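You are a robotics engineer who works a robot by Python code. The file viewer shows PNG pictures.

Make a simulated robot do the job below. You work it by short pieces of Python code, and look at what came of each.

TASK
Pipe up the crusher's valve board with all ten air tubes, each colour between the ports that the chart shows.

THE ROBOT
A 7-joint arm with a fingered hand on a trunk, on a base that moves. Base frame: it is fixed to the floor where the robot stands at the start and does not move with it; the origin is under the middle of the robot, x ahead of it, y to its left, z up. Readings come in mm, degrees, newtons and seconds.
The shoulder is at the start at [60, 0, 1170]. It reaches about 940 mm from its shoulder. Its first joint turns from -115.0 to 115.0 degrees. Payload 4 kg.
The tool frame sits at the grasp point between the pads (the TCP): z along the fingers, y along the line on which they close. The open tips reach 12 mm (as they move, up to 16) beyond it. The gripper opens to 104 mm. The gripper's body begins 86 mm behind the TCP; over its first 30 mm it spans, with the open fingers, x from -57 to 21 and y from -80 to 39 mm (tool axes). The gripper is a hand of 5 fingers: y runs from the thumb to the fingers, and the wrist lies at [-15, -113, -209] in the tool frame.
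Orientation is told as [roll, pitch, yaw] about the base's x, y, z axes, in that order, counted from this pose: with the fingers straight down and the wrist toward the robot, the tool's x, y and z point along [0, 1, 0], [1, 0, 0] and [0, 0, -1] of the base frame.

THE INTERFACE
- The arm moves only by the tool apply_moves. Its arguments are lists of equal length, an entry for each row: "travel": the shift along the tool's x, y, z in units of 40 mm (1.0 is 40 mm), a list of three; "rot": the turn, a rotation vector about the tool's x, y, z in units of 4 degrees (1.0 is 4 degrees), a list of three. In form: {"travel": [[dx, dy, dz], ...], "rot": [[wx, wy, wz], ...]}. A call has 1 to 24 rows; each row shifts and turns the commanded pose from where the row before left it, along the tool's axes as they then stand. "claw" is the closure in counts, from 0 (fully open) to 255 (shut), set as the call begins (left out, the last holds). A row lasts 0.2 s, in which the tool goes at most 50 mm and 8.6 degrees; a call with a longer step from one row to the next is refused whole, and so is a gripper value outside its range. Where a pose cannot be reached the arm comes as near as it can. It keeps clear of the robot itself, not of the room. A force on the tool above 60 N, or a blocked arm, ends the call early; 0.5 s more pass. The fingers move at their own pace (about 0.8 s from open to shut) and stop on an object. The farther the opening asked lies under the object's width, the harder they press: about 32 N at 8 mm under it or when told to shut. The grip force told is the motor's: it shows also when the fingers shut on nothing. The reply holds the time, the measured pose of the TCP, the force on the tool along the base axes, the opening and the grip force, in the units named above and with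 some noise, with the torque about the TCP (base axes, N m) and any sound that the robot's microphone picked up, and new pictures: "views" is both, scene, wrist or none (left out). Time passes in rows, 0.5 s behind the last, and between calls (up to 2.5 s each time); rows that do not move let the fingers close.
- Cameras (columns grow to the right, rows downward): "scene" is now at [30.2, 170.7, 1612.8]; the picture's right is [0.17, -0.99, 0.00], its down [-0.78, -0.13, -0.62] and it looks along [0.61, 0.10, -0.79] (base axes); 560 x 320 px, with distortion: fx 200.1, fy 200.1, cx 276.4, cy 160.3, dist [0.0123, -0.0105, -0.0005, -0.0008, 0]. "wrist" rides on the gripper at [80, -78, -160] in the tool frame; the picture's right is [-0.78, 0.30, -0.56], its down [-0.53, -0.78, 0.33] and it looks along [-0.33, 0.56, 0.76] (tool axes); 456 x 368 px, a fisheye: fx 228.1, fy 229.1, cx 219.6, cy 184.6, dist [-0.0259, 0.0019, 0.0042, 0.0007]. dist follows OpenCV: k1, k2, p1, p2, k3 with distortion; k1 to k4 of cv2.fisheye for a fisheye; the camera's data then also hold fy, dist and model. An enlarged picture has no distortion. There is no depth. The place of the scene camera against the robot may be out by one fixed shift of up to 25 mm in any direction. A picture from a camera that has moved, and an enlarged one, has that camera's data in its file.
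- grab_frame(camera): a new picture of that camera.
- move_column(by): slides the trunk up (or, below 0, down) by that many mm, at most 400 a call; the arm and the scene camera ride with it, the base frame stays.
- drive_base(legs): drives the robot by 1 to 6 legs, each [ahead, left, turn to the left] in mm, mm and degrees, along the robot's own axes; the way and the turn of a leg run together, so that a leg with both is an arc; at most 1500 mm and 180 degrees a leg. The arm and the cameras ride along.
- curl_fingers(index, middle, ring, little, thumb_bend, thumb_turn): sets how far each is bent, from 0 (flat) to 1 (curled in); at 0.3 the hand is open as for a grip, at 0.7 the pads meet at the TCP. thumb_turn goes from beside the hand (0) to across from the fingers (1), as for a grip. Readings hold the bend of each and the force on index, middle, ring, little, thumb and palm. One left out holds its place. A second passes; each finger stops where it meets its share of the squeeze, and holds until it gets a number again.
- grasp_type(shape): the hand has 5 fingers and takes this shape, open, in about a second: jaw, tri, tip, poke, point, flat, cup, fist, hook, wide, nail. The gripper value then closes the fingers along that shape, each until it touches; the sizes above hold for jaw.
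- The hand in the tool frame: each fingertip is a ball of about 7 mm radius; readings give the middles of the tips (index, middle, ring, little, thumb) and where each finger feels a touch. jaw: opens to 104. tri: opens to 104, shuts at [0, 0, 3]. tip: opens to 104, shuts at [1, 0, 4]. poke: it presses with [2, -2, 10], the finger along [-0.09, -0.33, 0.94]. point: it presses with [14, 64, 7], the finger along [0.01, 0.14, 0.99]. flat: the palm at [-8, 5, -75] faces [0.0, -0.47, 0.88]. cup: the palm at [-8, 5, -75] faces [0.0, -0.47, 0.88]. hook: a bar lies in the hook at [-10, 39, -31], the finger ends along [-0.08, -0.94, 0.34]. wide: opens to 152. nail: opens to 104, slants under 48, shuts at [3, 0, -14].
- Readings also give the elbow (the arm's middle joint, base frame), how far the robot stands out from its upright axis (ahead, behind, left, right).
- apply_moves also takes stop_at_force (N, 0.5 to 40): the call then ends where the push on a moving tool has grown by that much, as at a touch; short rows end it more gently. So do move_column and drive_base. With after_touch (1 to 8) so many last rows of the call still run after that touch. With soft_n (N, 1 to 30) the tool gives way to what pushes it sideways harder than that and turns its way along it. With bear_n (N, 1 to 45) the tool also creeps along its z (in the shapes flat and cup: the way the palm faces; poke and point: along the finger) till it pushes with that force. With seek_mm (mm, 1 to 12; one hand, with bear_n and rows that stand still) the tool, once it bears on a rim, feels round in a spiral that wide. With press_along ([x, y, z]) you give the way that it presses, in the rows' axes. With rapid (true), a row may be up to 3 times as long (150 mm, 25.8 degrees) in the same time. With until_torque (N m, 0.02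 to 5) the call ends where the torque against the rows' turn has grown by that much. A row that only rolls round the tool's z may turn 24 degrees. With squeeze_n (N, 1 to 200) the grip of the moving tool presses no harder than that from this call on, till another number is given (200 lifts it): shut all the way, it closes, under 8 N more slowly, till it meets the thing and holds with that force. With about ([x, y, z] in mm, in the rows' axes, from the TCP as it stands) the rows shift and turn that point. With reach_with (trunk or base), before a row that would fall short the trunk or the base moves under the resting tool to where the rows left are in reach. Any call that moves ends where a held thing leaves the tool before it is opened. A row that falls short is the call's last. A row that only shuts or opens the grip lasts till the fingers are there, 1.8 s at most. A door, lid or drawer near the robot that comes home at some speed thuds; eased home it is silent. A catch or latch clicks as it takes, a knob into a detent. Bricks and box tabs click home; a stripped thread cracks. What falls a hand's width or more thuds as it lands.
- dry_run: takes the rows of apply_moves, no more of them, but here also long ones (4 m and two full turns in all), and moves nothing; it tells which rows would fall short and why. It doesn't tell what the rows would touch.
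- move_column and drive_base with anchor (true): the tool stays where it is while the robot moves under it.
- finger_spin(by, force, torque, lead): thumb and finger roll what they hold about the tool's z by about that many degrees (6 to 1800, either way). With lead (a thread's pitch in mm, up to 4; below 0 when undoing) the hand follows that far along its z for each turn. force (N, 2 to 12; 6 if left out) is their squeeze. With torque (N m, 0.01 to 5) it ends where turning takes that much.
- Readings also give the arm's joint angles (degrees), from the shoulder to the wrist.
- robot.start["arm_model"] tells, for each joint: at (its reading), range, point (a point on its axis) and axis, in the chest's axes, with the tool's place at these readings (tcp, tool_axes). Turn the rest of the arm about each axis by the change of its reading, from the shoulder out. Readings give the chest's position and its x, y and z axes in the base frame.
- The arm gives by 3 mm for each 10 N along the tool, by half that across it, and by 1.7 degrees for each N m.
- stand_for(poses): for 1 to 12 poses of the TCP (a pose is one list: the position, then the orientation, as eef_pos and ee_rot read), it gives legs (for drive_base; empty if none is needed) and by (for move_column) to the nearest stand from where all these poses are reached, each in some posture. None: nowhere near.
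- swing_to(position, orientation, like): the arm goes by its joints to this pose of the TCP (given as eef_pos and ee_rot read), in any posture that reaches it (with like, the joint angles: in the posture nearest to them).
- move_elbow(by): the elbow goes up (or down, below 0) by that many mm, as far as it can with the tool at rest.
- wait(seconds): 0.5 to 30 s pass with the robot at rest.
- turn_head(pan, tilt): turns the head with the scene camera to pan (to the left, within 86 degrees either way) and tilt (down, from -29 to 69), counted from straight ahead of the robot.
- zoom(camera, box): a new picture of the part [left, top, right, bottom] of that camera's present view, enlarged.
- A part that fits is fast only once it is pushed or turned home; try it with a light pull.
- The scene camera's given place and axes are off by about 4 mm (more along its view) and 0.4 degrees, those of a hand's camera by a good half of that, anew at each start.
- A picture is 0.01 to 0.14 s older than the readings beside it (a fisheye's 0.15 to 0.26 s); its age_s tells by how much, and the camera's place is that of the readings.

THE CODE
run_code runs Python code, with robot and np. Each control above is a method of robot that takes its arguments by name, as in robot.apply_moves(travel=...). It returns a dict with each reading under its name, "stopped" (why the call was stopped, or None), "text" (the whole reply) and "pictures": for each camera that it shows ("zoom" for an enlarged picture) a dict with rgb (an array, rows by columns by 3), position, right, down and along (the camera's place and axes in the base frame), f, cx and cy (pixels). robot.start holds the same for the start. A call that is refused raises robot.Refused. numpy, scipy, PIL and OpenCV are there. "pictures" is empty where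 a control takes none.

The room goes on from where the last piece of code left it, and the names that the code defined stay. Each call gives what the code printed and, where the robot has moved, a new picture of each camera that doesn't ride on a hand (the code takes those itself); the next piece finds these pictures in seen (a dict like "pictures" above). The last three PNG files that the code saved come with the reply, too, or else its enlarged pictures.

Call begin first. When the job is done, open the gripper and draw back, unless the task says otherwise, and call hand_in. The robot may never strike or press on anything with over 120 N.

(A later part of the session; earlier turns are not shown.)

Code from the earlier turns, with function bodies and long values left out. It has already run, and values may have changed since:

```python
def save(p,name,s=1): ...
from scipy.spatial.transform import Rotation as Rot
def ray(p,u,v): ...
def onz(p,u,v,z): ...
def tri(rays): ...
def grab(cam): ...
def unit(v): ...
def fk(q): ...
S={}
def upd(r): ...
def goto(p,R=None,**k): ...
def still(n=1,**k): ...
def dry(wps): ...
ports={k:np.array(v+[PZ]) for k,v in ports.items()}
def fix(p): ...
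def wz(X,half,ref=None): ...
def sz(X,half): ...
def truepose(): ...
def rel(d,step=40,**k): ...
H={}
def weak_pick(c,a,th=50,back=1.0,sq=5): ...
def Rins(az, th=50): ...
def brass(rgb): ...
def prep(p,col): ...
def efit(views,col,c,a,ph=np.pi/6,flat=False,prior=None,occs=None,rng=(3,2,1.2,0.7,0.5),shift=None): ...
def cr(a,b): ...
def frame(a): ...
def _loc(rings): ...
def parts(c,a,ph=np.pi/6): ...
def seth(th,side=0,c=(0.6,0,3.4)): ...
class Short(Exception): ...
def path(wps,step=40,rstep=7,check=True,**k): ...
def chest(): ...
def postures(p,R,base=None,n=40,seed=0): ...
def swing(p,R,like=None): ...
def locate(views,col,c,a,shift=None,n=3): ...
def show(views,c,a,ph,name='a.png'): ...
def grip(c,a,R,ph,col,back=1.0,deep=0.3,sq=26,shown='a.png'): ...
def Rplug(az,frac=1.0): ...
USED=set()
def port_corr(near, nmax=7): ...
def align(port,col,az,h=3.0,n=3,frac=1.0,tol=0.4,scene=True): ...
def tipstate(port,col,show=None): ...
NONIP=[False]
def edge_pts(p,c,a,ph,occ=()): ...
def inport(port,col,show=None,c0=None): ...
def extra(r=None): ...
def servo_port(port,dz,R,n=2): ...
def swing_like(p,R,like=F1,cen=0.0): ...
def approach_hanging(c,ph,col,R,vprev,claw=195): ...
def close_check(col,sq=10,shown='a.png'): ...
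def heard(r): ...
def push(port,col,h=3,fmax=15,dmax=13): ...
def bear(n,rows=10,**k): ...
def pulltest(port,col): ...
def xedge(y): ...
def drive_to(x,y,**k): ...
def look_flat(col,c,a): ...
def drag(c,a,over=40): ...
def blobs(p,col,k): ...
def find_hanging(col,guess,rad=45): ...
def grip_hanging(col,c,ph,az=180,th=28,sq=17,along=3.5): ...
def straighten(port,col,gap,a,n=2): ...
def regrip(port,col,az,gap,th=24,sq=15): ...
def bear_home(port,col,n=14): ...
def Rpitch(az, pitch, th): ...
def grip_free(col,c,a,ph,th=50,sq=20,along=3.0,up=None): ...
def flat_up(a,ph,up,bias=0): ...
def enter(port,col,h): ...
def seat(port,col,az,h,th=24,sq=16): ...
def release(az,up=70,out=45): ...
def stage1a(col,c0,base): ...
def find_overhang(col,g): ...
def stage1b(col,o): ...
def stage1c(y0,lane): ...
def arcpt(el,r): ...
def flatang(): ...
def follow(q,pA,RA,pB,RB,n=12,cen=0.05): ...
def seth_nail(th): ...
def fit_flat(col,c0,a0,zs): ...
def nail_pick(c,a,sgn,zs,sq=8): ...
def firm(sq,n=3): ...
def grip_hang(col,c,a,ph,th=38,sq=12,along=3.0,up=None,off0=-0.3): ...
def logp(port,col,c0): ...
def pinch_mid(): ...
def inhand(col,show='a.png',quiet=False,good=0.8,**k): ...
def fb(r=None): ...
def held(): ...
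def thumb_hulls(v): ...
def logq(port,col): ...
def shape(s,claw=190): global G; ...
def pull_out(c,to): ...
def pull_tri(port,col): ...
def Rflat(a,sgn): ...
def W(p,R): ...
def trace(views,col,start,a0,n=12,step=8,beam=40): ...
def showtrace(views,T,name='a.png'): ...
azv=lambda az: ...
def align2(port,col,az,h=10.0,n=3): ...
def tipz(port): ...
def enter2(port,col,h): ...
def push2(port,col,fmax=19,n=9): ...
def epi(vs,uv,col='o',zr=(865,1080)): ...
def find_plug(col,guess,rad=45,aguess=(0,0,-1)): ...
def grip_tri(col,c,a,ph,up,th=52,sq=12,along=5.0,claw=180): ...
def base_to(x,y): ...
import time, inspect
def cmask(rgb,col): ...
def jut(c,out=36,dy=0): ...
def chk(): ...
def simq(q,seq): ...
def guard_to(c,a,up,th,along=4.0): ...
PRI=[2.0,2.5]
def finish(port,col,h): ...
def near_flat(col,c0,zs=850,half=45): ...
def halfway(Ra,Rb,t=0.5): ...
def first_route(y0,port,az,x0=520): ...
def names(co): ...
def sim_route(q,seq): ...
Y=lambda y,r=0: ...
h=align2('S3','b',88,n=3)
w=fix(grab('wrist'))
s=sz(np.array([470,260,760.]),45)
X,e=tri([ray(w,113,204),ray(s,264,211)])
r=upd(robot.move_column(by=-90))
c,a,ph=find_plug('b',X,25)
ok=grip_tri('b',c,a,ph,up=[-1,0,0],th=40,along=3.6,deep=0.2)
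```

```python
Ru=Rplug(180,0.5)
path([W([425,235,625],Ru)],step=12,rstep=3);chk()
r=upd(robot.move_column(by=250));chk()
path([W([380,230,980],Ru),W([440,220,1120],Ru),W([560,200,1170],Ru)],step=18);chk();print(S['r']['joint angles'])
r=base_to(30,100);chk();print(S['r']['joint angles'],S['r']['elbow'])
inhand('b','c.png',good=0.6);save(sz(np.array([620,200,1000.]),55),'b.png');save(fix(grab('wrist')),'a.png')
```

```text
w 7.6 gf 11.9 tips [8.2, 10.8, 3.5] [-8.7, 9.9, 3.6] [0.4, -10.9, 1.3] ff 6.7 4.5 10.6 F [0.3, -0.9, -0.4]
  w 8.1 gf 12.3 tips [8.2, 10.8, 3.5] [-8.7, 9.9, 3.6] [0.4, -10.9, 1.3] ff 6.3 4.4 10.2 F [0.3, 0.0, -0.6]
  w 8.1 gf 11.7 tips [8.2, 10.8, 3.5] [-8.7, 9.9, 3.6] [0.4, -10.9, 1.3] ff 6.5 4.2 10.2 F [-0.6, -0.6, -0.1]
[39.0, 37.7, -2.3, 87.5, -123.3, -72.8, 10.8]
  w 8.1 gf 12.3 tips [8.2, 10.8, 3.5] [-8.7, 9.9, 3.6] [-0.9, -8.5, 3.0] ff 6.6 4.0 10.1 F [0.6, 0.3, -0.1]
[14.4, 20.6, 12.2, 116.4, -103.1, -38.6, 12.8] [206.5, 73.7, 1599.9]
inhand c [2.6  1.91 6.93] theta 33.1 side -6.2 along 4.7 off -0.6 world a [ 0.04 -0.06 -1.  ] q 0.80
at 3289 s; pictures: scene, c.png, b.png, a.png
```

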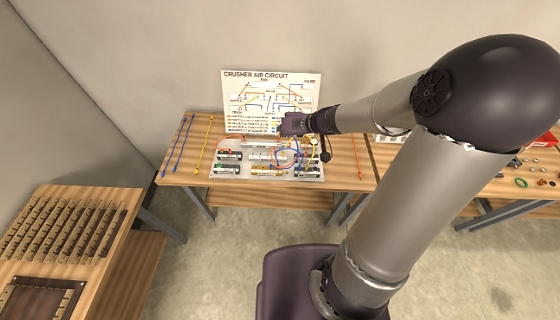

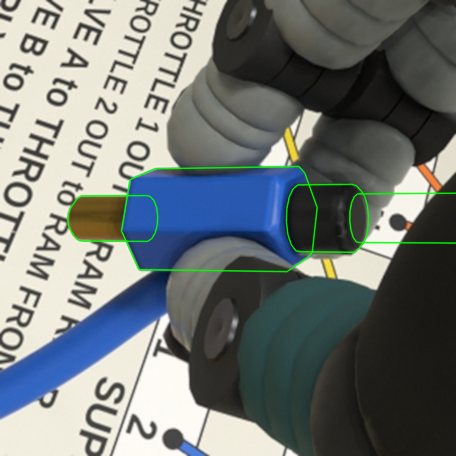

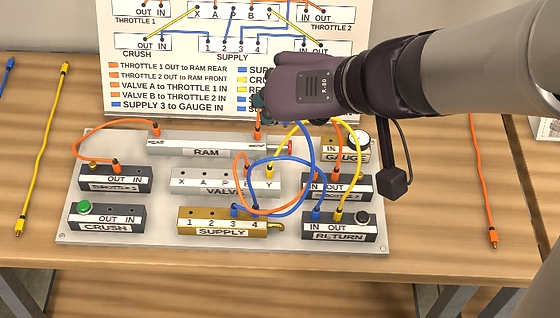

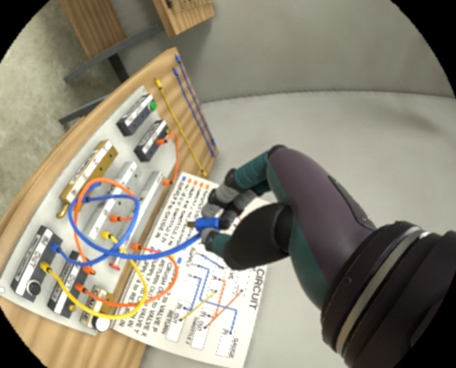

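```python
path([W([640,160,1165],Rplug(200,0.5))],step=15,rstep=4);chk()
r=base_to(180,-60);chk();print(S['r']['joint angles'],S['r']['elbow'],chest()[0])
wG=[W([700,120,1140],Rplug(225,0.5)),W([745,97,1090],Rplug(245,0.5)),W([748,97,945],Rplug(245))]
print(dry(wG)[:300])
path(wG[:2],step=14,rstep=4);chk();print(S['r']['joint angles'],S['r']['elbow'])
inhand('b','c.png',good=0.6);save(sz(np.array([680,160,980.]),55),'b.png');save(fix(grab('wrist')),'a.png')
```

```text
w 8.0 gf 11.9 tips [8.2, 10.8, 3.5] [-8.6, 8.7, 3.6] [-0.9, -8.5, 3.0] ff 7.0 3.7 9.9 F [-0.2, 0.0, -0.3]
  w 8.0 gf 12.4 tips [8.2, 10.8, 3.5] [-8.6, 8.7, 3.6] [-0.9, -8.5, 3.0] ff 7.1 3.4 10.0 F [-0.4, -0.6, -0.1]
[4.5, 19.5, 18.0, 118.6, -109.6, -40.8, 15.5] [350.5, -71.9, 1601.0] [ 174.4  -59.9 1270.2]
every row is in reach
fingertips at the last pose, as now bent (base frame): [[736.0, 93.0, 941.0], [745.0, 105.0, 951.0], [754.0, 74.0, 1015.0], [759.0, 80.0, 1026.0], [757.0, 90.0, 945.0]]
  w 8.0 gf 12.1 tips [8.2, 10.8, 3.5] [-8.6, 8.7, 3.6] [-0.9, -8.5, 3.0] ff 6.7 2.6 10.2 F [-1.5, 0.3, 0.8]
[5.0, 56.3, 10.6, 68.7, -145.2, -84.3, 4.4] [521.5, -86.0, 1464.3]
inhand c [2.55 1.9  6.78] theta 31.2 side -4.1 along 4.5 off -0.7 world a [ 0.03  0.03 -1.  ] q 0.68
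at 3299 s; pictures: scene, c.png, b.png, a.png
```

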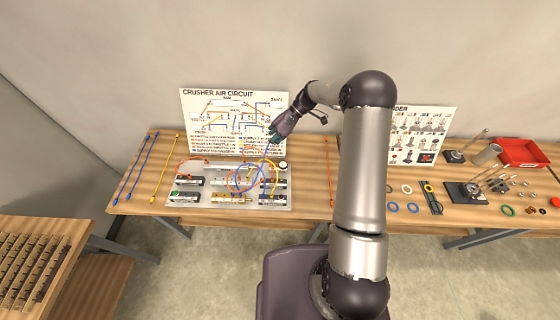

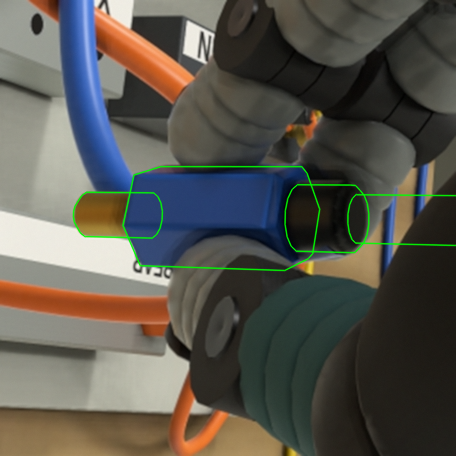

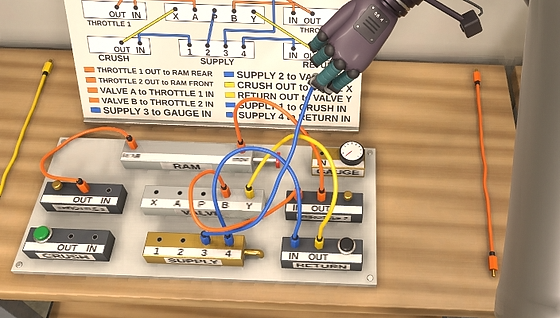

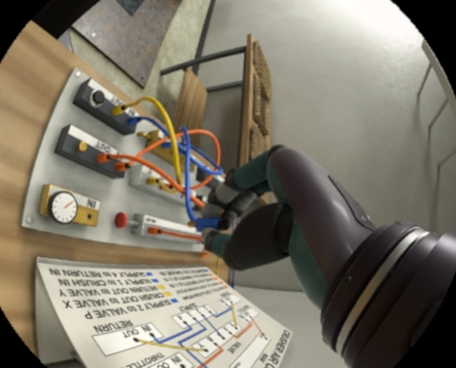

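```python
for z in (1040,990,948):
    path([W([748,95,z],Rplug(248,0.7))],step=12,rstep=3);still(2);chk()
    if np.linalg.norm(S['r']['mean force'])>3: break
inhand('b','c.png',good=0.6);save(sz(np.array([680,160,960.]),45),'b.png');save(fix(grab('wrist')),'a.png');print(S['r']['joint angles'])
```

```text
w 8.1 gf 11.7 tips [8.2, 10.8, 3.5] [-8.6, 8.7, 3.6] [0.5, -10.2, 1.6] ff 6.4 2.1 10.3 F [-0.39, -0.44, 0.72]
  w 8.2 gf 12.6 tips [8.2, 10.8, 3.5] [-9.0, 8.9, 2.0] [0.5, -10.2, 1.6] ff 6.5 1.9 10.4 F [0.08, 0.06, 1.08]
  w 8.2 gf 11.9 tips [8.2, 10.8, 3.5] [-8.7, 8.3, 2.3] [0.5, -10.6, 1.5] ff 6.6 1.9 10.3 F [-0.01, 0.04, 1.18]
inhand c [2.69 1.77 6.6 ] theta 25.2 side -1.7 along 5.1 off -0.6 world a [ 0.02  0.1  -0.99] q 0.72
[-1.1, 73.5, 1.9, 59.4, -142.0, -81.5, -4.1]
at 3305 s; pictures: scene, c.png, b.png, a.png
```

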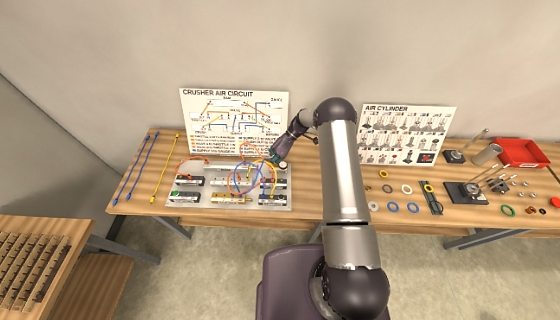

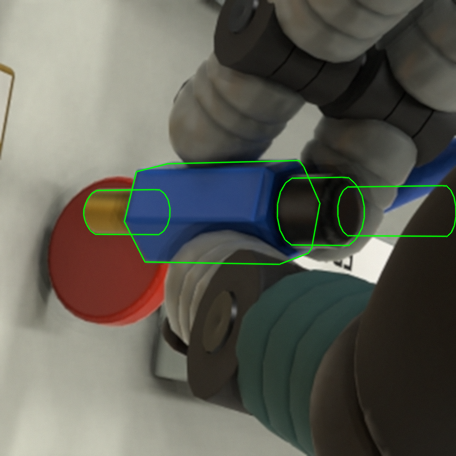

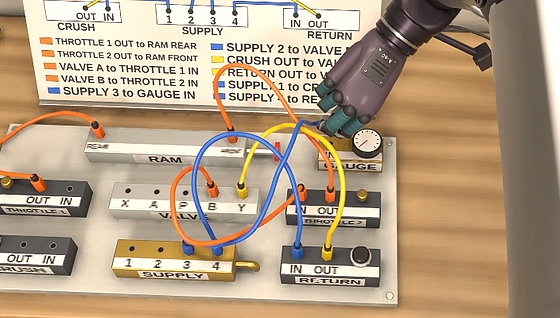

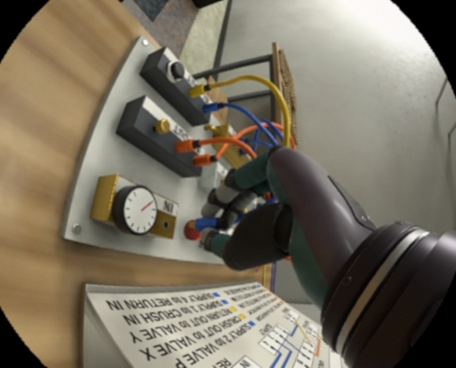

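```python
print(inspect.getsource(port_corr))
h=align2('G','b',248,n=3);print(h,S['r']['mean force']);fb()
```

```text
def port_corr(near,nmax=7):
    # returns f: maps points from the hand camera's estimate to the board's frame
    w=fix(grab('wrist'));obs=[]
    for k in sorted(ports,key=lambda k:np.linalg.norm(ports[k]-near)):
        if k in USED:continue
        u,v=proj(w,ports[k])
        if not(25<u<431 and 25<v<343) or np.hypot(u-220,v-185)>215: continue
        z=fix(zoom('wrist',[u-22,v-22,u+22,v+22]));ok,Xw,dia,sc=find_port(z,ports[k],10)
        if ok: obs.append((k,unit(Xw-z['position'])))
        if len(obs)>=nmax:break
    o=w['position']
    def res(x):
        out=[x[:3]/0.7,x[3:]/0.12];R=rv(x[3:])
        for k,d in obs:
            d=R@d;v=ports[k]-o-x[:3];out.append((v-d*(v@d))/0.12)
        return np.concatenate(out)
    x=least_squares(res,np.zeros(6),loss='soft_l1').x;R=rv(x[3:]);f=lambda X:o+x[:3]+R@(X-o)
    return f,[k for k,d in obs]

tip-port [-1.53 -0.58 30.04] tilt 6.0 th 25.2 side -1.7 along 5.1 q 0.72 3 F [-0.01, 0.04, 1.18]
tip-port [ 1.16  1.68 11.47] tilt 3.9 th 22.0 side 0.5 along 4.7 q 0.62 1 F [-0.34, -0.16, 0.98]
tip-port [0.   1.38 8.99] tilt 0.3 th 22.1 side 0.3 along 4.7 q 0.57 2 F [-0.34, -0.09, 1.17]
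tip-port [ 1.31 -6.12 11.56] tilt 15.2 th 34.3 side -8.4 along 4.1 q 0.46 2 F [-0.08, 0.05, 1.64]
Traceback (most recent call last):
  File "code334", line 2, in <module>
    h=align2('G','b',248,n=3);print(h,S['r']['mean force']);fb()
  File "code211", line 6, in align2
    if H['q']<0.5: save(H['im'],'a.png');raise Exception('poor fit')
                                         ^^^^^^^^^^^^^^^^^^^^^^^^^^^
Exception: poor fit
at 3310 s; pictures: scene, a.png
```

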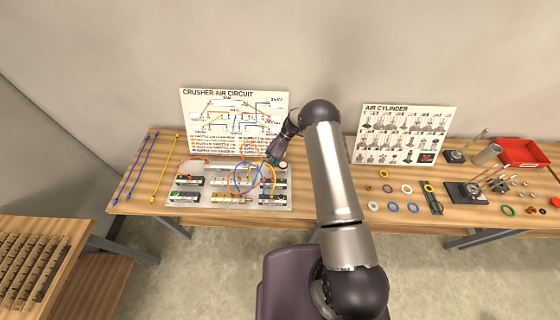

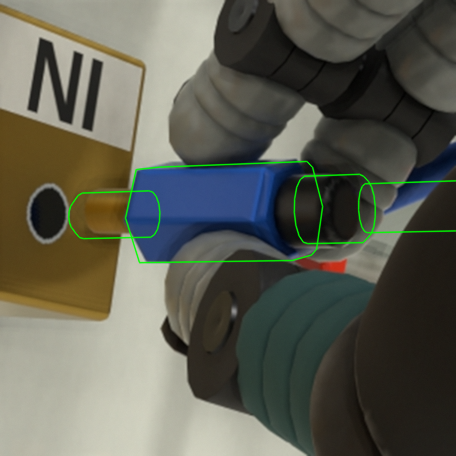

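```python
t=np.radians(22);H['a']=np.array([np.sin(t),0,np.cos(t)]);H['c']=np.array([2.4,1.7,6.7])
NONIP[0]=True
try:
    h=align2('G','b',248,n=1)
finally: NONIP[0]=False
print(h,S['r']['mean force']);fb()
```

```text
tip-port [0.11 0.07 9.72] tilt 0.6 th 21.6 side -0.1 along 5.0 q 0.70 2 F [-0.08, 0.05, 1.64]
final tip-port [-0.03  0.11  2.04] 1
2.03866799586649 [-1.26, 1.04, 3.69]
  w 8.4 gf 12.3 tips [8.2, 10.8, 3.5] [-8.7, 8.3, 2.3] [0.5, -10.6, 1.5] ff 6.6 1.6 10.4 F [-1.26, 1.04, 3.69]
at 3313 s; pictures: scene, a.png
```

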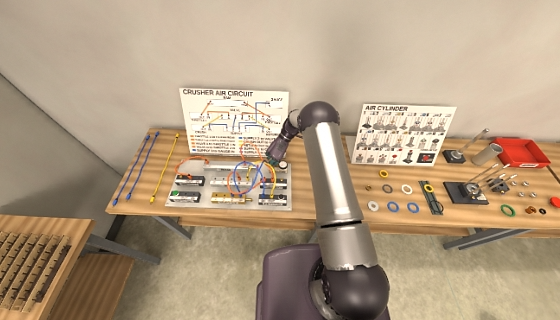

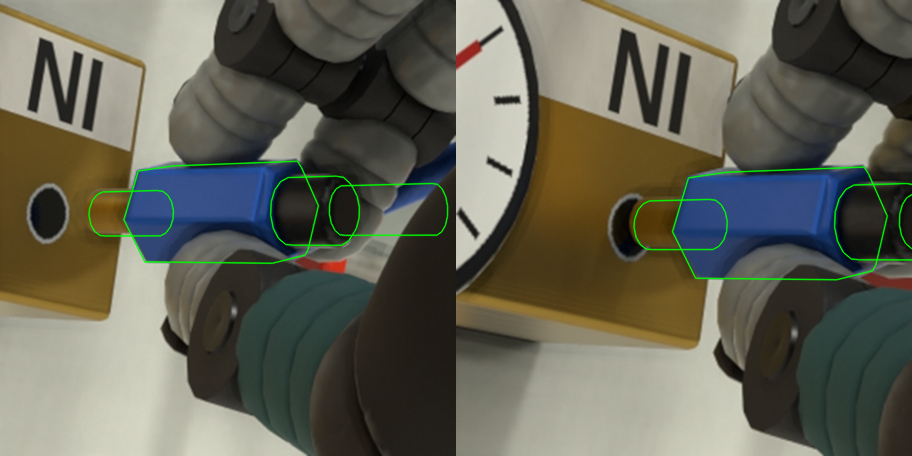

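```python
save(sz(np.array([680,160,960.]),32),'b.png');w=fix(grab('wrist'));save(wz(np.array([690,150,960.]),75,w),'a.png');still(4);fb();print(S['r']['wrist_torque'],S['r']['touch'] if 'touch' in S['r'] else [l for l in S['r']['text'].split('\n') if 'touch' in l],S['r']['finger forces'])
```

```text
w 8.4 gf 11.6 tips [8.2, 10.8, 3.5] [-8.7, 8.3, 2.3] [0.5, -10.6, 1.5] ff 6.5 1.7 10.4 F [-1.03, 0.8, 3.66]
[0.07, 0.01, 0.06] [[7.9, 7.8, 5.0], [-4.9, 4.0, 0.0], None, None, [2.4, -5.4, 1.1]] [6.5, 1.7, 0.0, 0.0, 10.4, 0.0]
at 3314 s; pictures: scene, b.png, a.png
```

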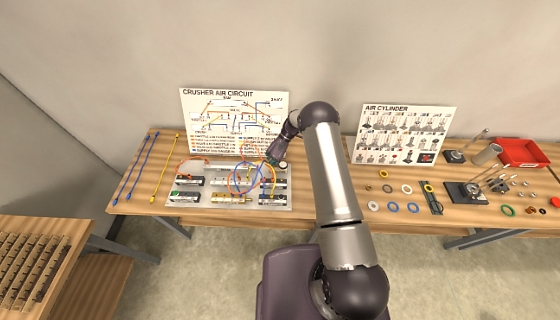

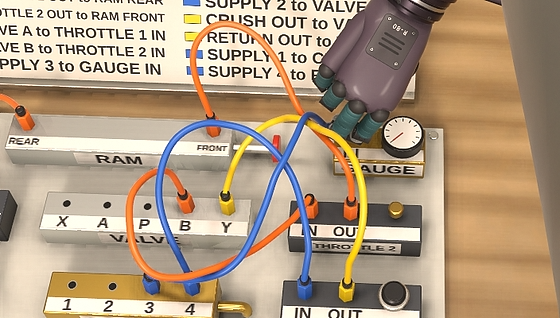

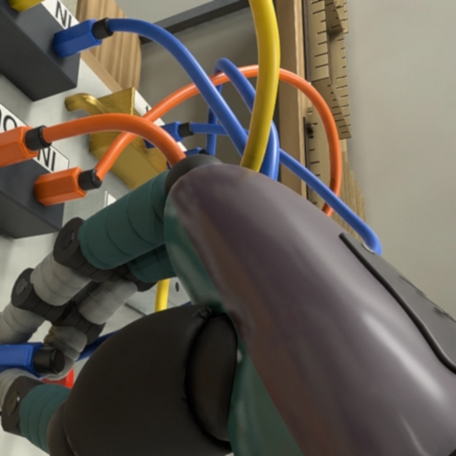

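```python
F0=np.array([-0.1,0,1.1]);H['F0']=F0
for i in range(6):
    F=np.array(S['r']['mean force'])-F0;lat=np.linalg.norm(F[:2])
    if F[2]>4 and lat<0.9 or F[2]>9: break
    d=np.clip(F[:2]*0.6,-1,1) if lat>0.6 else np.zeros(2)
    rel([d[0],d[1],-1.6 if F[2]<4 else 0],step=2);r=still(2);print(np.array(r['mean force'])-F0,S['p'],heard(r))
gap,a=inport('G','b','b.png',c0=17);fb()
```

```text
[-1.22  1.37  3.14] [748.2  97.  921.3] []
[-1.08  1.46  3.81] [748.3  97.3 920.4] []
[-0.2   0.51  5.97] [748.5  99.4 920. ] []
  gap 12.1 a [ 0.02  0.03 -1.  ] q 0.70 F [-0.3, 0.51, 7.07] G-axis [0.48 4.32 1.17] []
  w 8.5 gf 11.7 tips [8.2, 10.8, 3.5] [-8.7, 8.3, 2.3] [-0.3, -9.7, 1.5] ff 6.1 1.8 11.0 F [-0.3, 0.51, 7.07]
at 3317 s; pictures: scene, b.png
```

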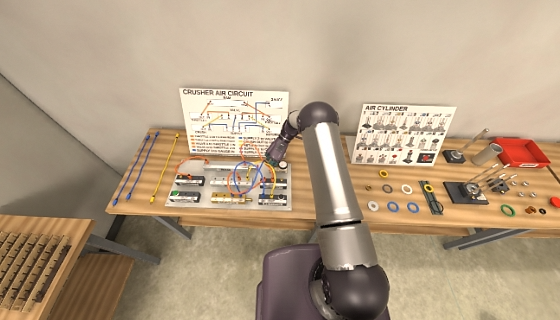

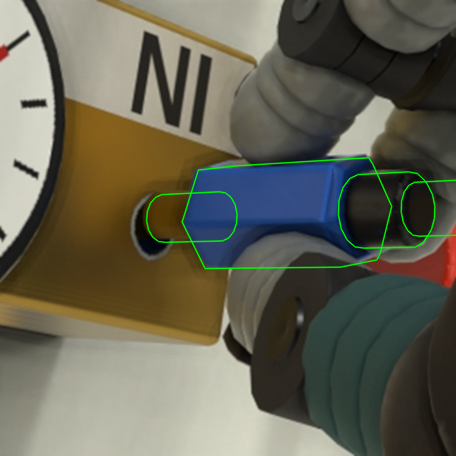

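```python
def touch_fix(port,col):
    NONIP[0]=True
    try: c_,a_=inhand(col,'a.png',good=0.6)
    finally: NONIP[0]=False
    tip=c_+22*a_;w=fix(grab('wrist'));v=wz(ports[port],12,w);save(v,'b.png');return tip,v
tip,v=touch_fix('G','b');print(tip,ports['G'],truepose()[0])
```

```text
inhand c [2.37 1.49 6.99] theta 23.7 side -3.2 along 5.4 off -0.5 world a [ 0.05 -0.05 -1.  ] q 0.68
[748.04  98.98 890.17] [748.08  97.31 892.  ] [748.18  99.1  919.49]
at 3317 s; pictures: a.png, b.png
```

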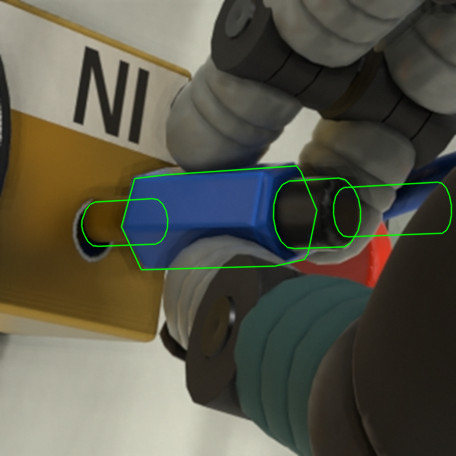

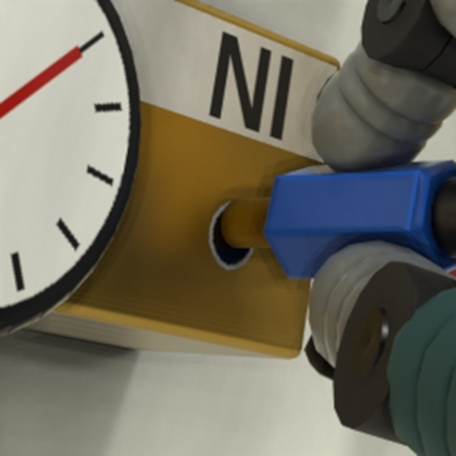

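```python
ims=[]
for i in range(3):
    rel([0,0,1.8],step=2);r=still(3);print(np.array(r['mean force']),truepose()[0]);ims.append(wz(ports['G'],10)['rgb'])
save(np.hstack(ims),'a.png')
```

```text
[-0.01  0.27  4.19] [748.21  99.13 919.87]
[-0.43  0.08  2.46] [747.27  98.08 920.71]
[ 0.03 -0.41  1.31] [747.39  99.91 923.61]
at 3321 s; pictures: scene, a.png
```

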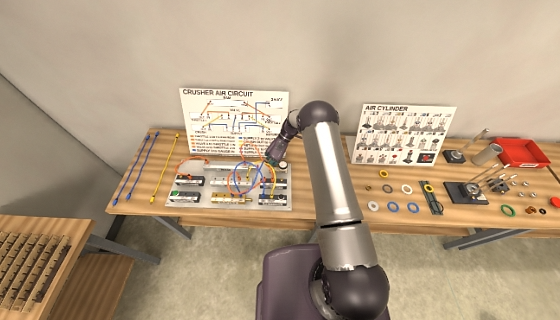

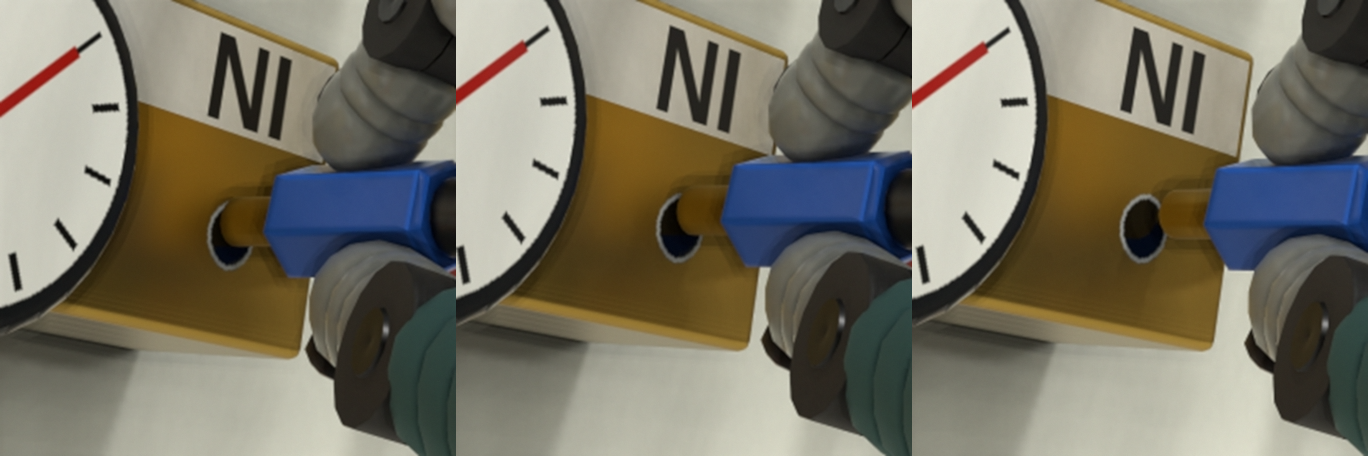

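```python
v=wz(ports['G'],10);D=onz(v,223,228,891)-onz(v,236,212,891);print(D)
tg=np.array([747.27,98.08,923.0])+D
for i in range(3):
    e=tg-truepose()[0]
    if np.linalg.norm(e[:2])<0.45:break
    rel(e,step=3);still(2)
print(truepose()[0],tg,S['r']['mean force']);save(wz(ports['G'],10),'a.png')
gap,a=enter2('G','b',truepose()[0][2]-921.0)
```

```text
[ 2.27 -1.89  0.  ]
[749.58  96.35 924.23] [749.54  96.19 923.  ] [-0.59, 0.33, 1.71]
  depth 0.3 [-0.41  1.04  1.84]
  depth 2.4 [ 0.62 -0.97  0.32]
  depth 2.7 [ 0.24 -0.86  2.37]
  depth 3.5 [-0.32 -0.74  3.61]
  depth 5.7 [-0.89 -1.32  6.23]
  depth 5.9 [-0.82 -0.93  6.65]
  depth 4.3 [-0.12  0.23  6.33]
  gap 7.5 a [-0.02  0.17 -0.99] q 0.77 F [-0.71, 0.56, 8.04] G-axis [1.44 1.07 3.07] []
  w 8.2 gf 11.8 tips [8.2, 10.8, 3.5] [-9.0, 7.0, 1.1] [0.2, -9.6, 1.8] ff 7.6 3.1 10.8 F [-0.71, 0.56, 8.04]
at 3331 s; pictures: scene, a.png, b.png
```

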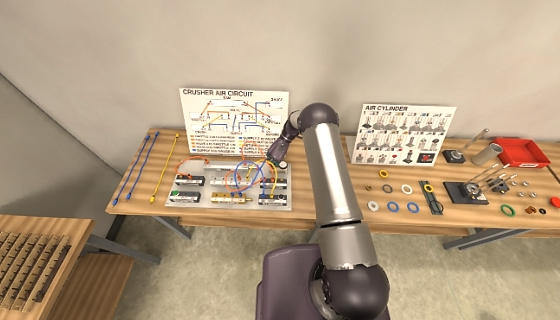

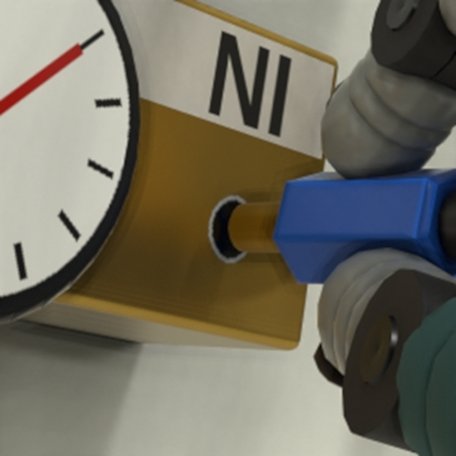

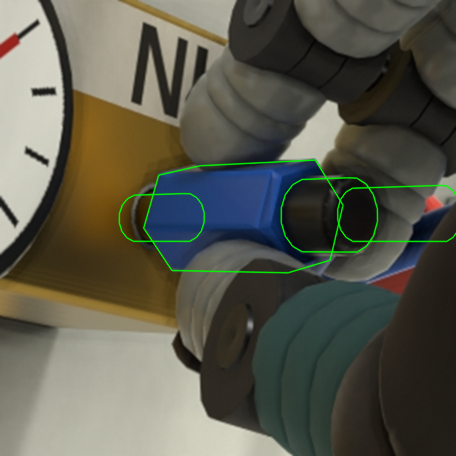

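```python
sn,gap=push2('G','b');print(sn,gap)
if sn:
    g=pull_tri('G','b');print(g,S['r']['mean force'])
```

```text
push [ 0.59 -0.53  7.39] []
  push [-0.91 -0.93 11.99] []
  push [ 0.79 -1.33 15.89] []
  push [ 0.79 -0.93 19.19] []
  gap 5.6 a [-0.04  0.13 -0.99] q 0.69 F [-0.82, -0.51, 20.88] G-axis [1.13 0.36 1.72] []
  w 8.8 gf 11.6 tips [8.2, 11.2, 4.4] [-9.6, 5.9, 0.2] [0.2, -9.6, 1.8] ff 8.8 5.8 11.9 F [-0.82, -0.51, 20.88]
False 5.621652602512427
at 3334 s; pictures: scene, c.png
```

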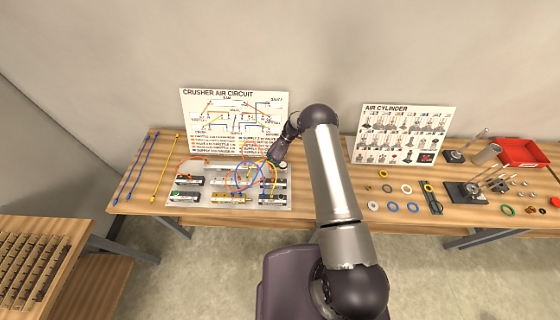

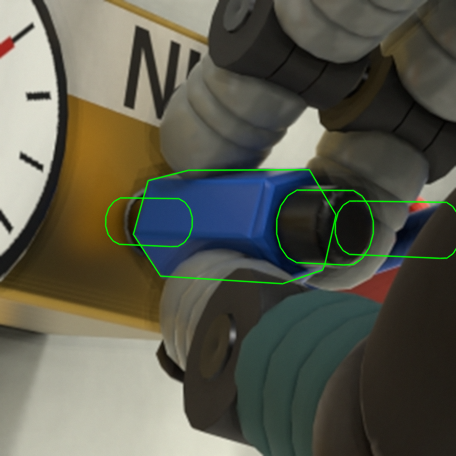

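```python
rel([0,0,5.5],step=3);still(3);fb();gap,a=inport('G','b','c.png',c0=16)
save(sz(ports['G']+[0,5,15],8),'a.png');w=fix(grab('wrist'));save(wz(ports['G']+[0,15,15],40,w),'b.png');print(S['r']['touch'] if 'touch' in S['r'] else [l for l in S['r']['text'].split('\n') if 'touch' in l])
```

```text
w 8.6 gf 11.8 tips [9.7, 11.4, 3.6] [-9.6, 5.9, 0.2] [0.2, -9.6, 1.8] ff 8.1 4.5 11.4 F [0.0, -0.93, 11.78]
  gap 6.1 a [-0.02  0.15 -0.99] q 0.73 F [0.0, -0.93, 11.78] G-axis [0.93 1.15 1.9 ] []
[[7.0, 6.8, 5.5], [-5.9, 2.1, -0.1], None, None, [0.9, -5.0, 0.5]]
at 3335 s; pictures: scene, c.png, a.png, b.png
```

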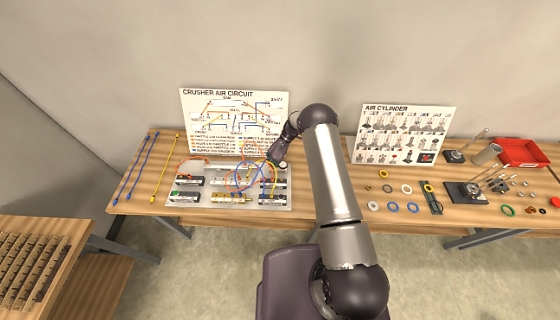

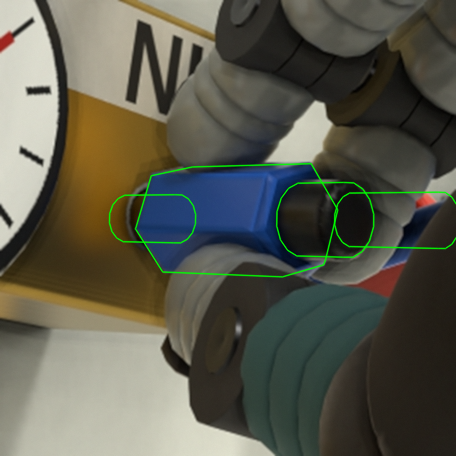

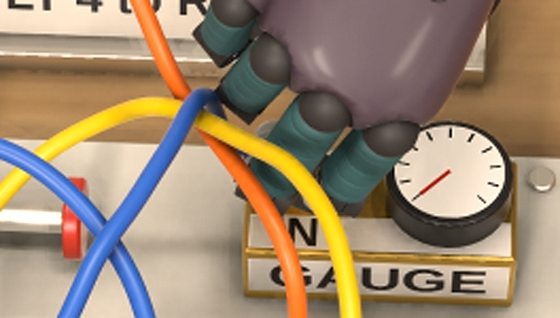

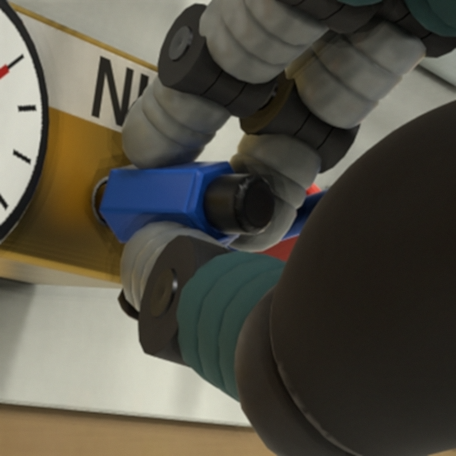

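```python
rel([0,0,3.2],step=3);still(2);fb()
r=upd(robot.curl_fingers(middle=0.45));print(r['bend'],r['finger forces'],r['fingertips']);still(2);fb()
save(sz(ports['G']+[0,5,15],10),'a.png');w=fix(grab('wrist'));save(wz(ports['G']+[0,15,15],45,w),'b.png')
```

```text
w 8.8 gf 11.8 tips [9.7, 11.4, 3.6] [-8.9, 6.6, 0.9] [0.2, -9.6, 1.8] ff 7.0 4.0 10.9 F [0.78, -0.03, 6.3]
[0.65, 0.66, 1.0, 1.0, 0.68, 1.0] [8.2, 0.1, 0.0, 0.0, 9.2, 0.1] [[9.6, 12.4, 3.5], [-8.5, 17.1, 0.0], [-24.3, -4.1, -65.2], [-37.0, -5.8, -70.1], [-0.9, -9.0, 1.8]]
  w 7.5 gf 8.6 tips [9.6, 12.4, 3.5] [-8.5, 17.1, 0.0] [-0.9, -9.0, 1.8] ff 7.7 0.1 9.2 F [0.79, -0.46, 6.7]
at 3338 s; pictures: scene, a.png, b.png
```

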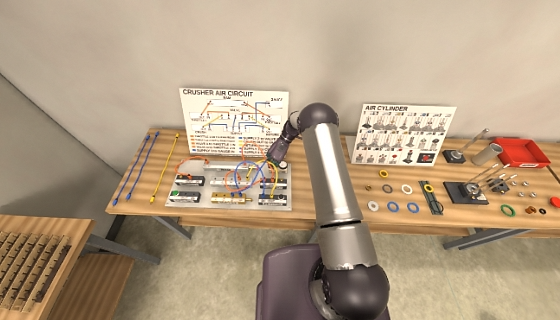

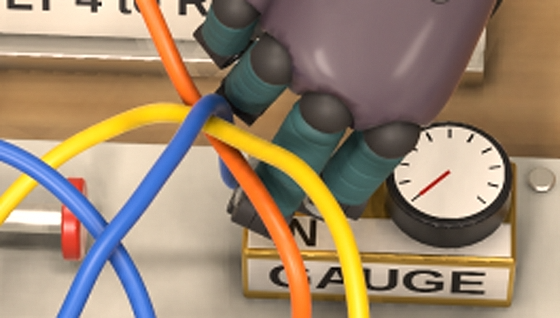

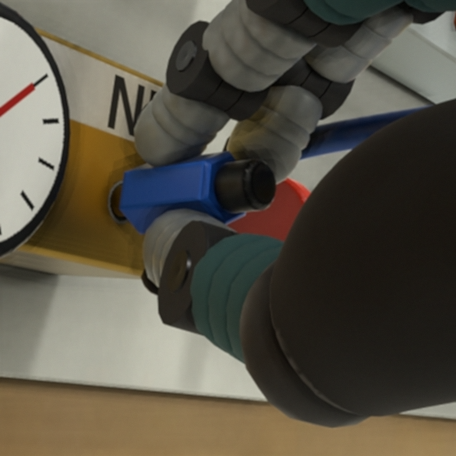

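```python
r=upd(robot.curl_fingers(middle=0.3));print(r['bend'],r['finger forces'],r['fingertips']);still(5);fb();print(S['r']['bend'])
save(sz(ports['G']+[0,5,15],10),'a.png');w=fix(grab('wrist'));save(wz(ports['G']+[0,15,15],45,w),'b.png')
```

```text
[0.65, 0.61, 1.0, 1.0, 0.67, 1.0] [7.9, 0.0, 0.0, 0.0, 8.1, 0.0] [[9.3, 11.6, 4.8], [-9.5, 22.1, -0.3], [-24.3, -4.1, -65.2], [-37.0, -5.8, -70.1], [-2.0, -6.2, 1.5]]
  w 7.4 gf 8.6 tips [9.3, 11.6, 4.8] [-10.7, 22.9, 0.2] [-2.0, -6.2, 1.5] ff 8.0 0.0 8.2 F [0.51, 0.97, 6.16]
[0.65, 0.6, 1.0, 1.0, 0.67, 1.0]
at 3340 s; pictures: scene, a.png, b.png
```

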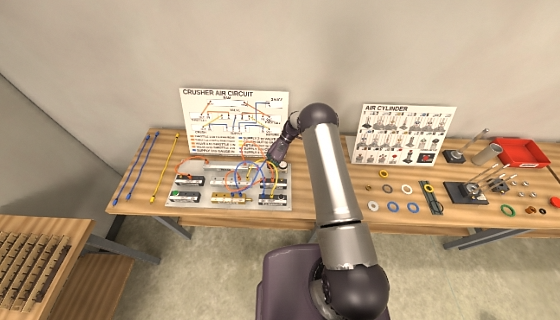

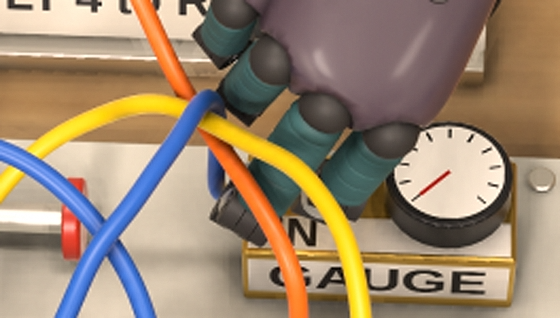

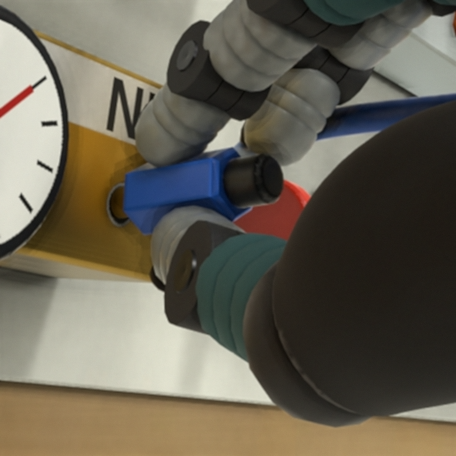

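```python
E=S['R'][:,1]*[1,1,0];rel(-2.2*unit(E),step=2)
for i in range(2):
    r=upd(robot.curl_fingers(middle=0.1));print(r['bend'],r['finger forces'],r['fingertips'][1],r['contact_force'])
still(2);fb()
save(sz(ports['G']+[0,5,15],10),'a.png');w=fix(grab('wrist'));save(wz(ports['G']+[0,15,15],45,w),'b.png')
```

```text
[0.64, 0.59, 1.0, 1.0, 0.66, 1.0] [8.7, 0.1, 0.0, 0.0, 6.8, 0.0] [-9.7, 25.4, -0.3] [-2.1, -0.1, 6.5]
[0.64, 0.58, 1.0, 1.0, 0.66, 1.0] [8.9, 0.0, 0.0, 0.1, 6.6, 0.1] [-10.5, 26.3, -0.5] [-1.2, 1.3, 5.8]
  w 7.5 gf 7.9 tips [9.2, 12.9, 5.1] [-9.3, 26.1, -0.8] [-1.8, -6.7, 1.4] ff 9.1 0.1 6.4 F [-1.28, 1.43, 6.36]
at 3343 s; pictures: scene, a.png, b.png
```

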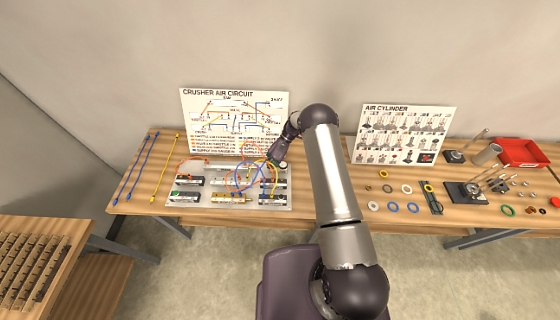

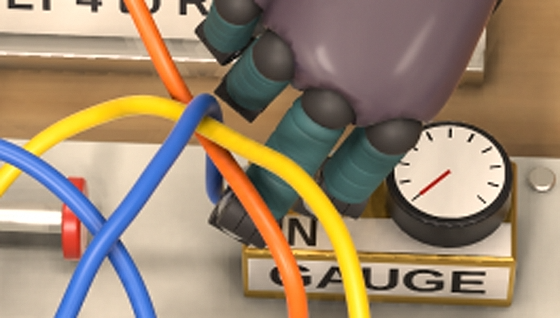

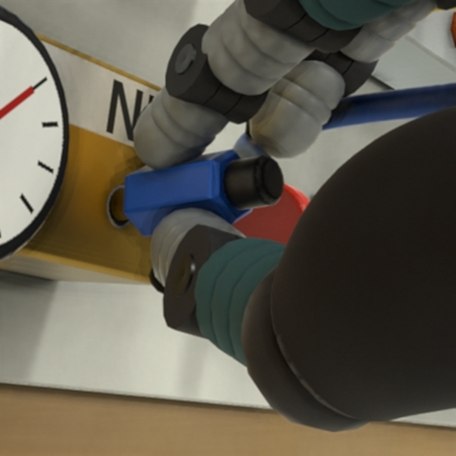

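```python
rel([-0.8,0.8,3.0],step=2);still(3);fb()
save(sz(ports['G']+[0,5,15],10),'a.png');w=fix(grab('wrist'));save(wz(ports['G']+[0,15,15],45,w),'b.png')
PRI[:]=[3.0,4.0];NONIP[0]=True
try: c_,a_=inhand('b','c.png',good=0.6)
finally: NONIP[0]=False;PRI[:]=[2.0,2.5]
print(c_+22*a_)
```

```text
w 7.6 gf 7.3 tips [9.2, 12.9, 5.1] [-9.3, 26.1, -0.8] [-1.8, -6.7, 1.4] ff 8.3 0.1 6.5 F [-0.53, 0.94, 1.3]
inhand c [1.03 5.6  6.36] theta 18.9 side -5.2 along 5.0 off -0.0 world a [ 0.11  0.02 -0.99] q 0.74
[748.37  98.31 886.94]
at 3346 s; pictures: scene, a.png, b.png, c.png
```

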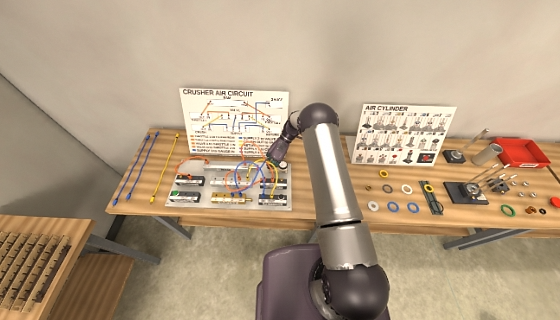

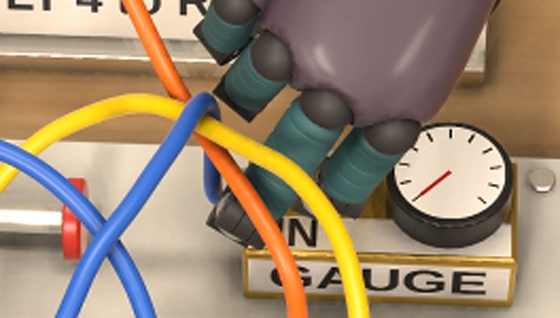

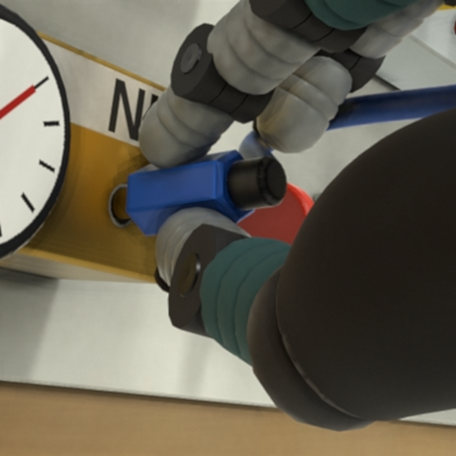

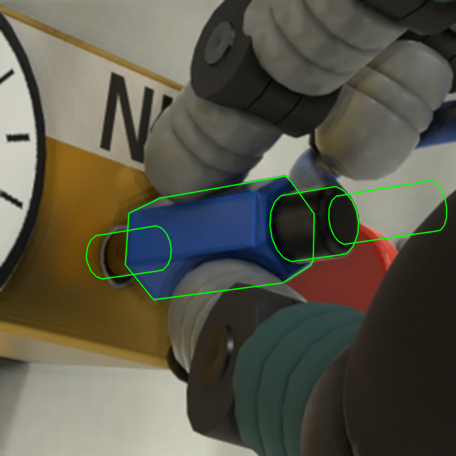

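```python
ax=np.cross(a_,[0,0,-1.]);Rc=Rot.from_rotvec(ax*0.9).as_matrix();piv=c_+19*a_
goto(piv+Rc@(S['p']-piv),Rc@S['R'],step=2,rstep=2);still(2);fb()
H['F0']=np.array([-0.2,0.3,1.2]);d=np.zeros(2)
for i in range(5):
    r=rel([d[0],d[1],-1.8],step=3);F=np.array(r['contact_force'])-H['F0'];print(F,heard(r),r['finger forces'][0],r['finger forces'][4],r['gripper_width'])
    if heard(r) or F[2]>8 or not held():break
    d=np.clip(F[:2]*0.25,-0.7,0.7)*(np.abs(F[:2])>1.2)
still(2);gap,a=inport('G','b','c.png',c0=16);fb();w=fix(grab('wrist'));save(wz(ports['G']+[0,15,15],45,w),'b.png')
```

```text
w 7.5 gf 6.5 tips [8.9, 14.2, 4.8] [-10.0, 28.9, -1.0] [-1.1, -6.2, 1.3] ff 8.2 0.0 5.7 F [-1.39, 1.55, 0.21]
[-0.2  0.7  2.3] [] 8.4 5.9 7.4
[-2.3  0.7  6.1] [] 9.0 6.3 7.5
[ 0.1 -2.1  4.5] [] 6.2 4.9 3.0
[ 0.2 -3.3  7.5] [] 6.9 5.8 2.7
[-0.3 -2.6  9.8] [] 7.1 5.8 2.6
  gap 6.6 a [ 0.09 -0.01 -1.  ] q 0.76 F [-1.19, -1.92, 10.68] G-axis [ 6.14 -3.93 -2.14] []
  w 2.0 gf 6.2 tips [9.6, 10.9, 3.1] [-9.8, 29.7, 0.7] [-1.0, -3.0, 1.0] ff 7.2 0.0 5.5 F [-1.19, -1.92, 10.68]
at 3353 s; pictures: scene, c.png, b.png
```

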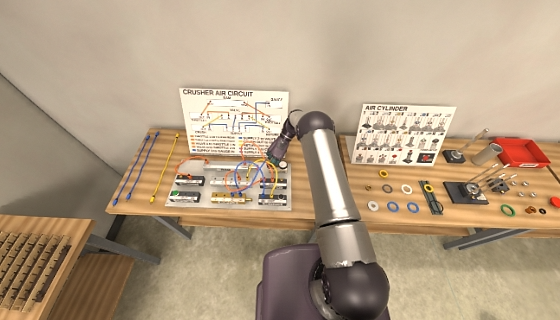

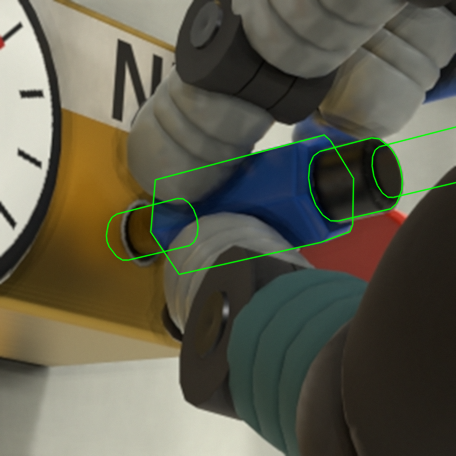

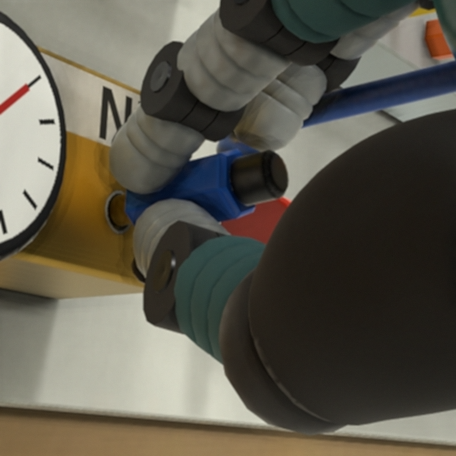

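```python
rel([-0.5,-1.0,3.0],step=3);still(2);fb()
if S['r']['mean force'][2]>4: rel([0,0,1.5],step=2);still(1);fb()
still(5,claw=188);fb()
w=fix(grab('wrist'));im1=wz(ports['G']+[0,15,15],45,w)['rgb']
rel(azv(250)*10+[0,0,12],step=3);print(S['r']['contact_force']);rel(azv(250)*18+[0,0,16],step=4);still(2)
w=fix(grab('wrist'));im2=wz(ports['G']+[0,15,15],45,w)['rgb'];save(np.hstack([im1,im2]),'b.png');save(sz(ports['G']+[0,5,15],12),'a.png')
```

```text
STOPPED: stopped in row 2: the held thing left the tool; the commanded pose is now the measured one
  w 0.0 gf 0.1 tips [7.8, 6.8, 3.0] [-11.2, 38.0, -0.8] [0.8, -1.0, -0.1] ff 0.1 0.0 0.0 F [2.42, -1.7, 3.69]
  w 28.3 gf 0.1 tips [9.7, 20.6, 3.6] [-7.9, 20.0, 4.1] [-1.1, -21.7, 2.9] ff 0.0 0.0 0.1 F [-0.05, 0.27, 2.21]
[0.4, 0.1, -0.1]
at 3360 s; pictures: scene, b.png, a.png
```

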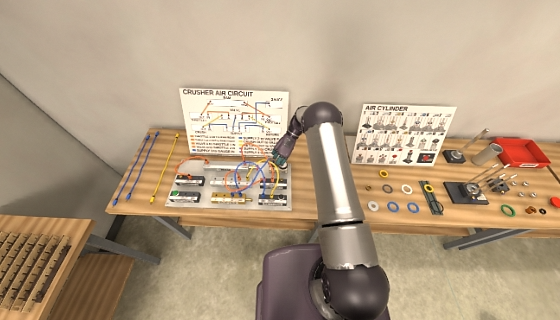

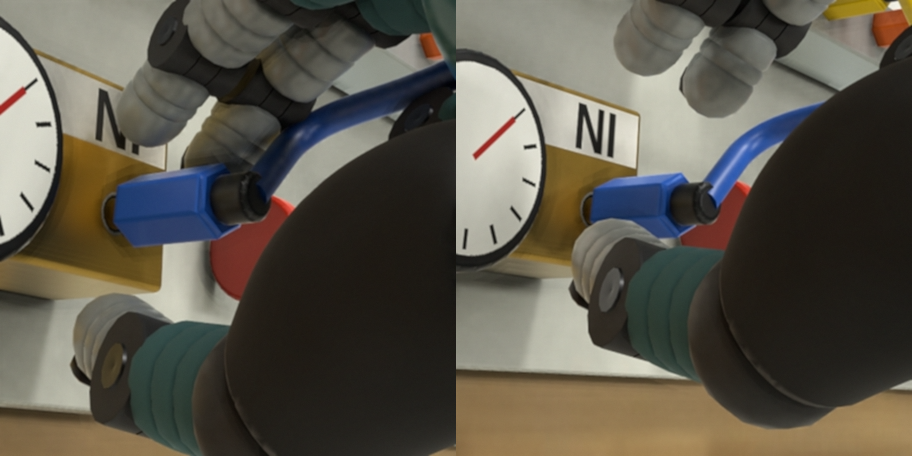

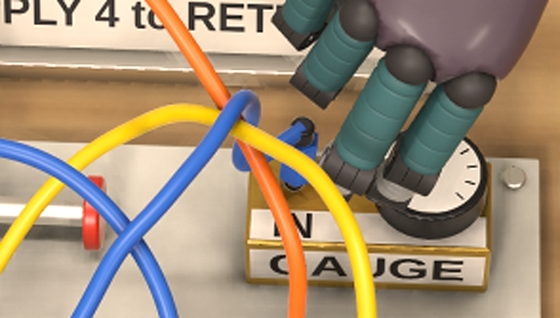

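```python
rel([0,-8,6],step=5);still(2)
v=wz(ports['G']+[0,0,16],26);s=sz(ports['G']+[0,0,16],8)
NONIP[0]=True
try:
    Pc=ports['G']+[0.5,-0.5,-1]
    def prior_(cc,aa):
        q=cc+aa*(Pc[2]-cc[2])/aa[2];return np.r_[(q-Pc)[:2]/1.5,aa[:2]/0.15]
    o=efit([v,s],'b',Pc+[0,0,17],[0,0,-1],H['ph'],prior=prior_,occs=[thumb_hulls(v),()],shift=[1e-3,1.5])
finally: NONIP[0]=False
print(o);show([v,s],*o[:3],name='c.png');c,a,ph=o[:3]
```

```text
(array([749.73,  95.8 , 909.48]), array([-0.03,  0.09, -1.  ]), np.float64(0.44676306353895306), [0.9668083786964417, 0.6125205159187317], array([0.  , 0.  , 0.46, 1.17]))
at 3362 s; pictures: scene, c.png
```

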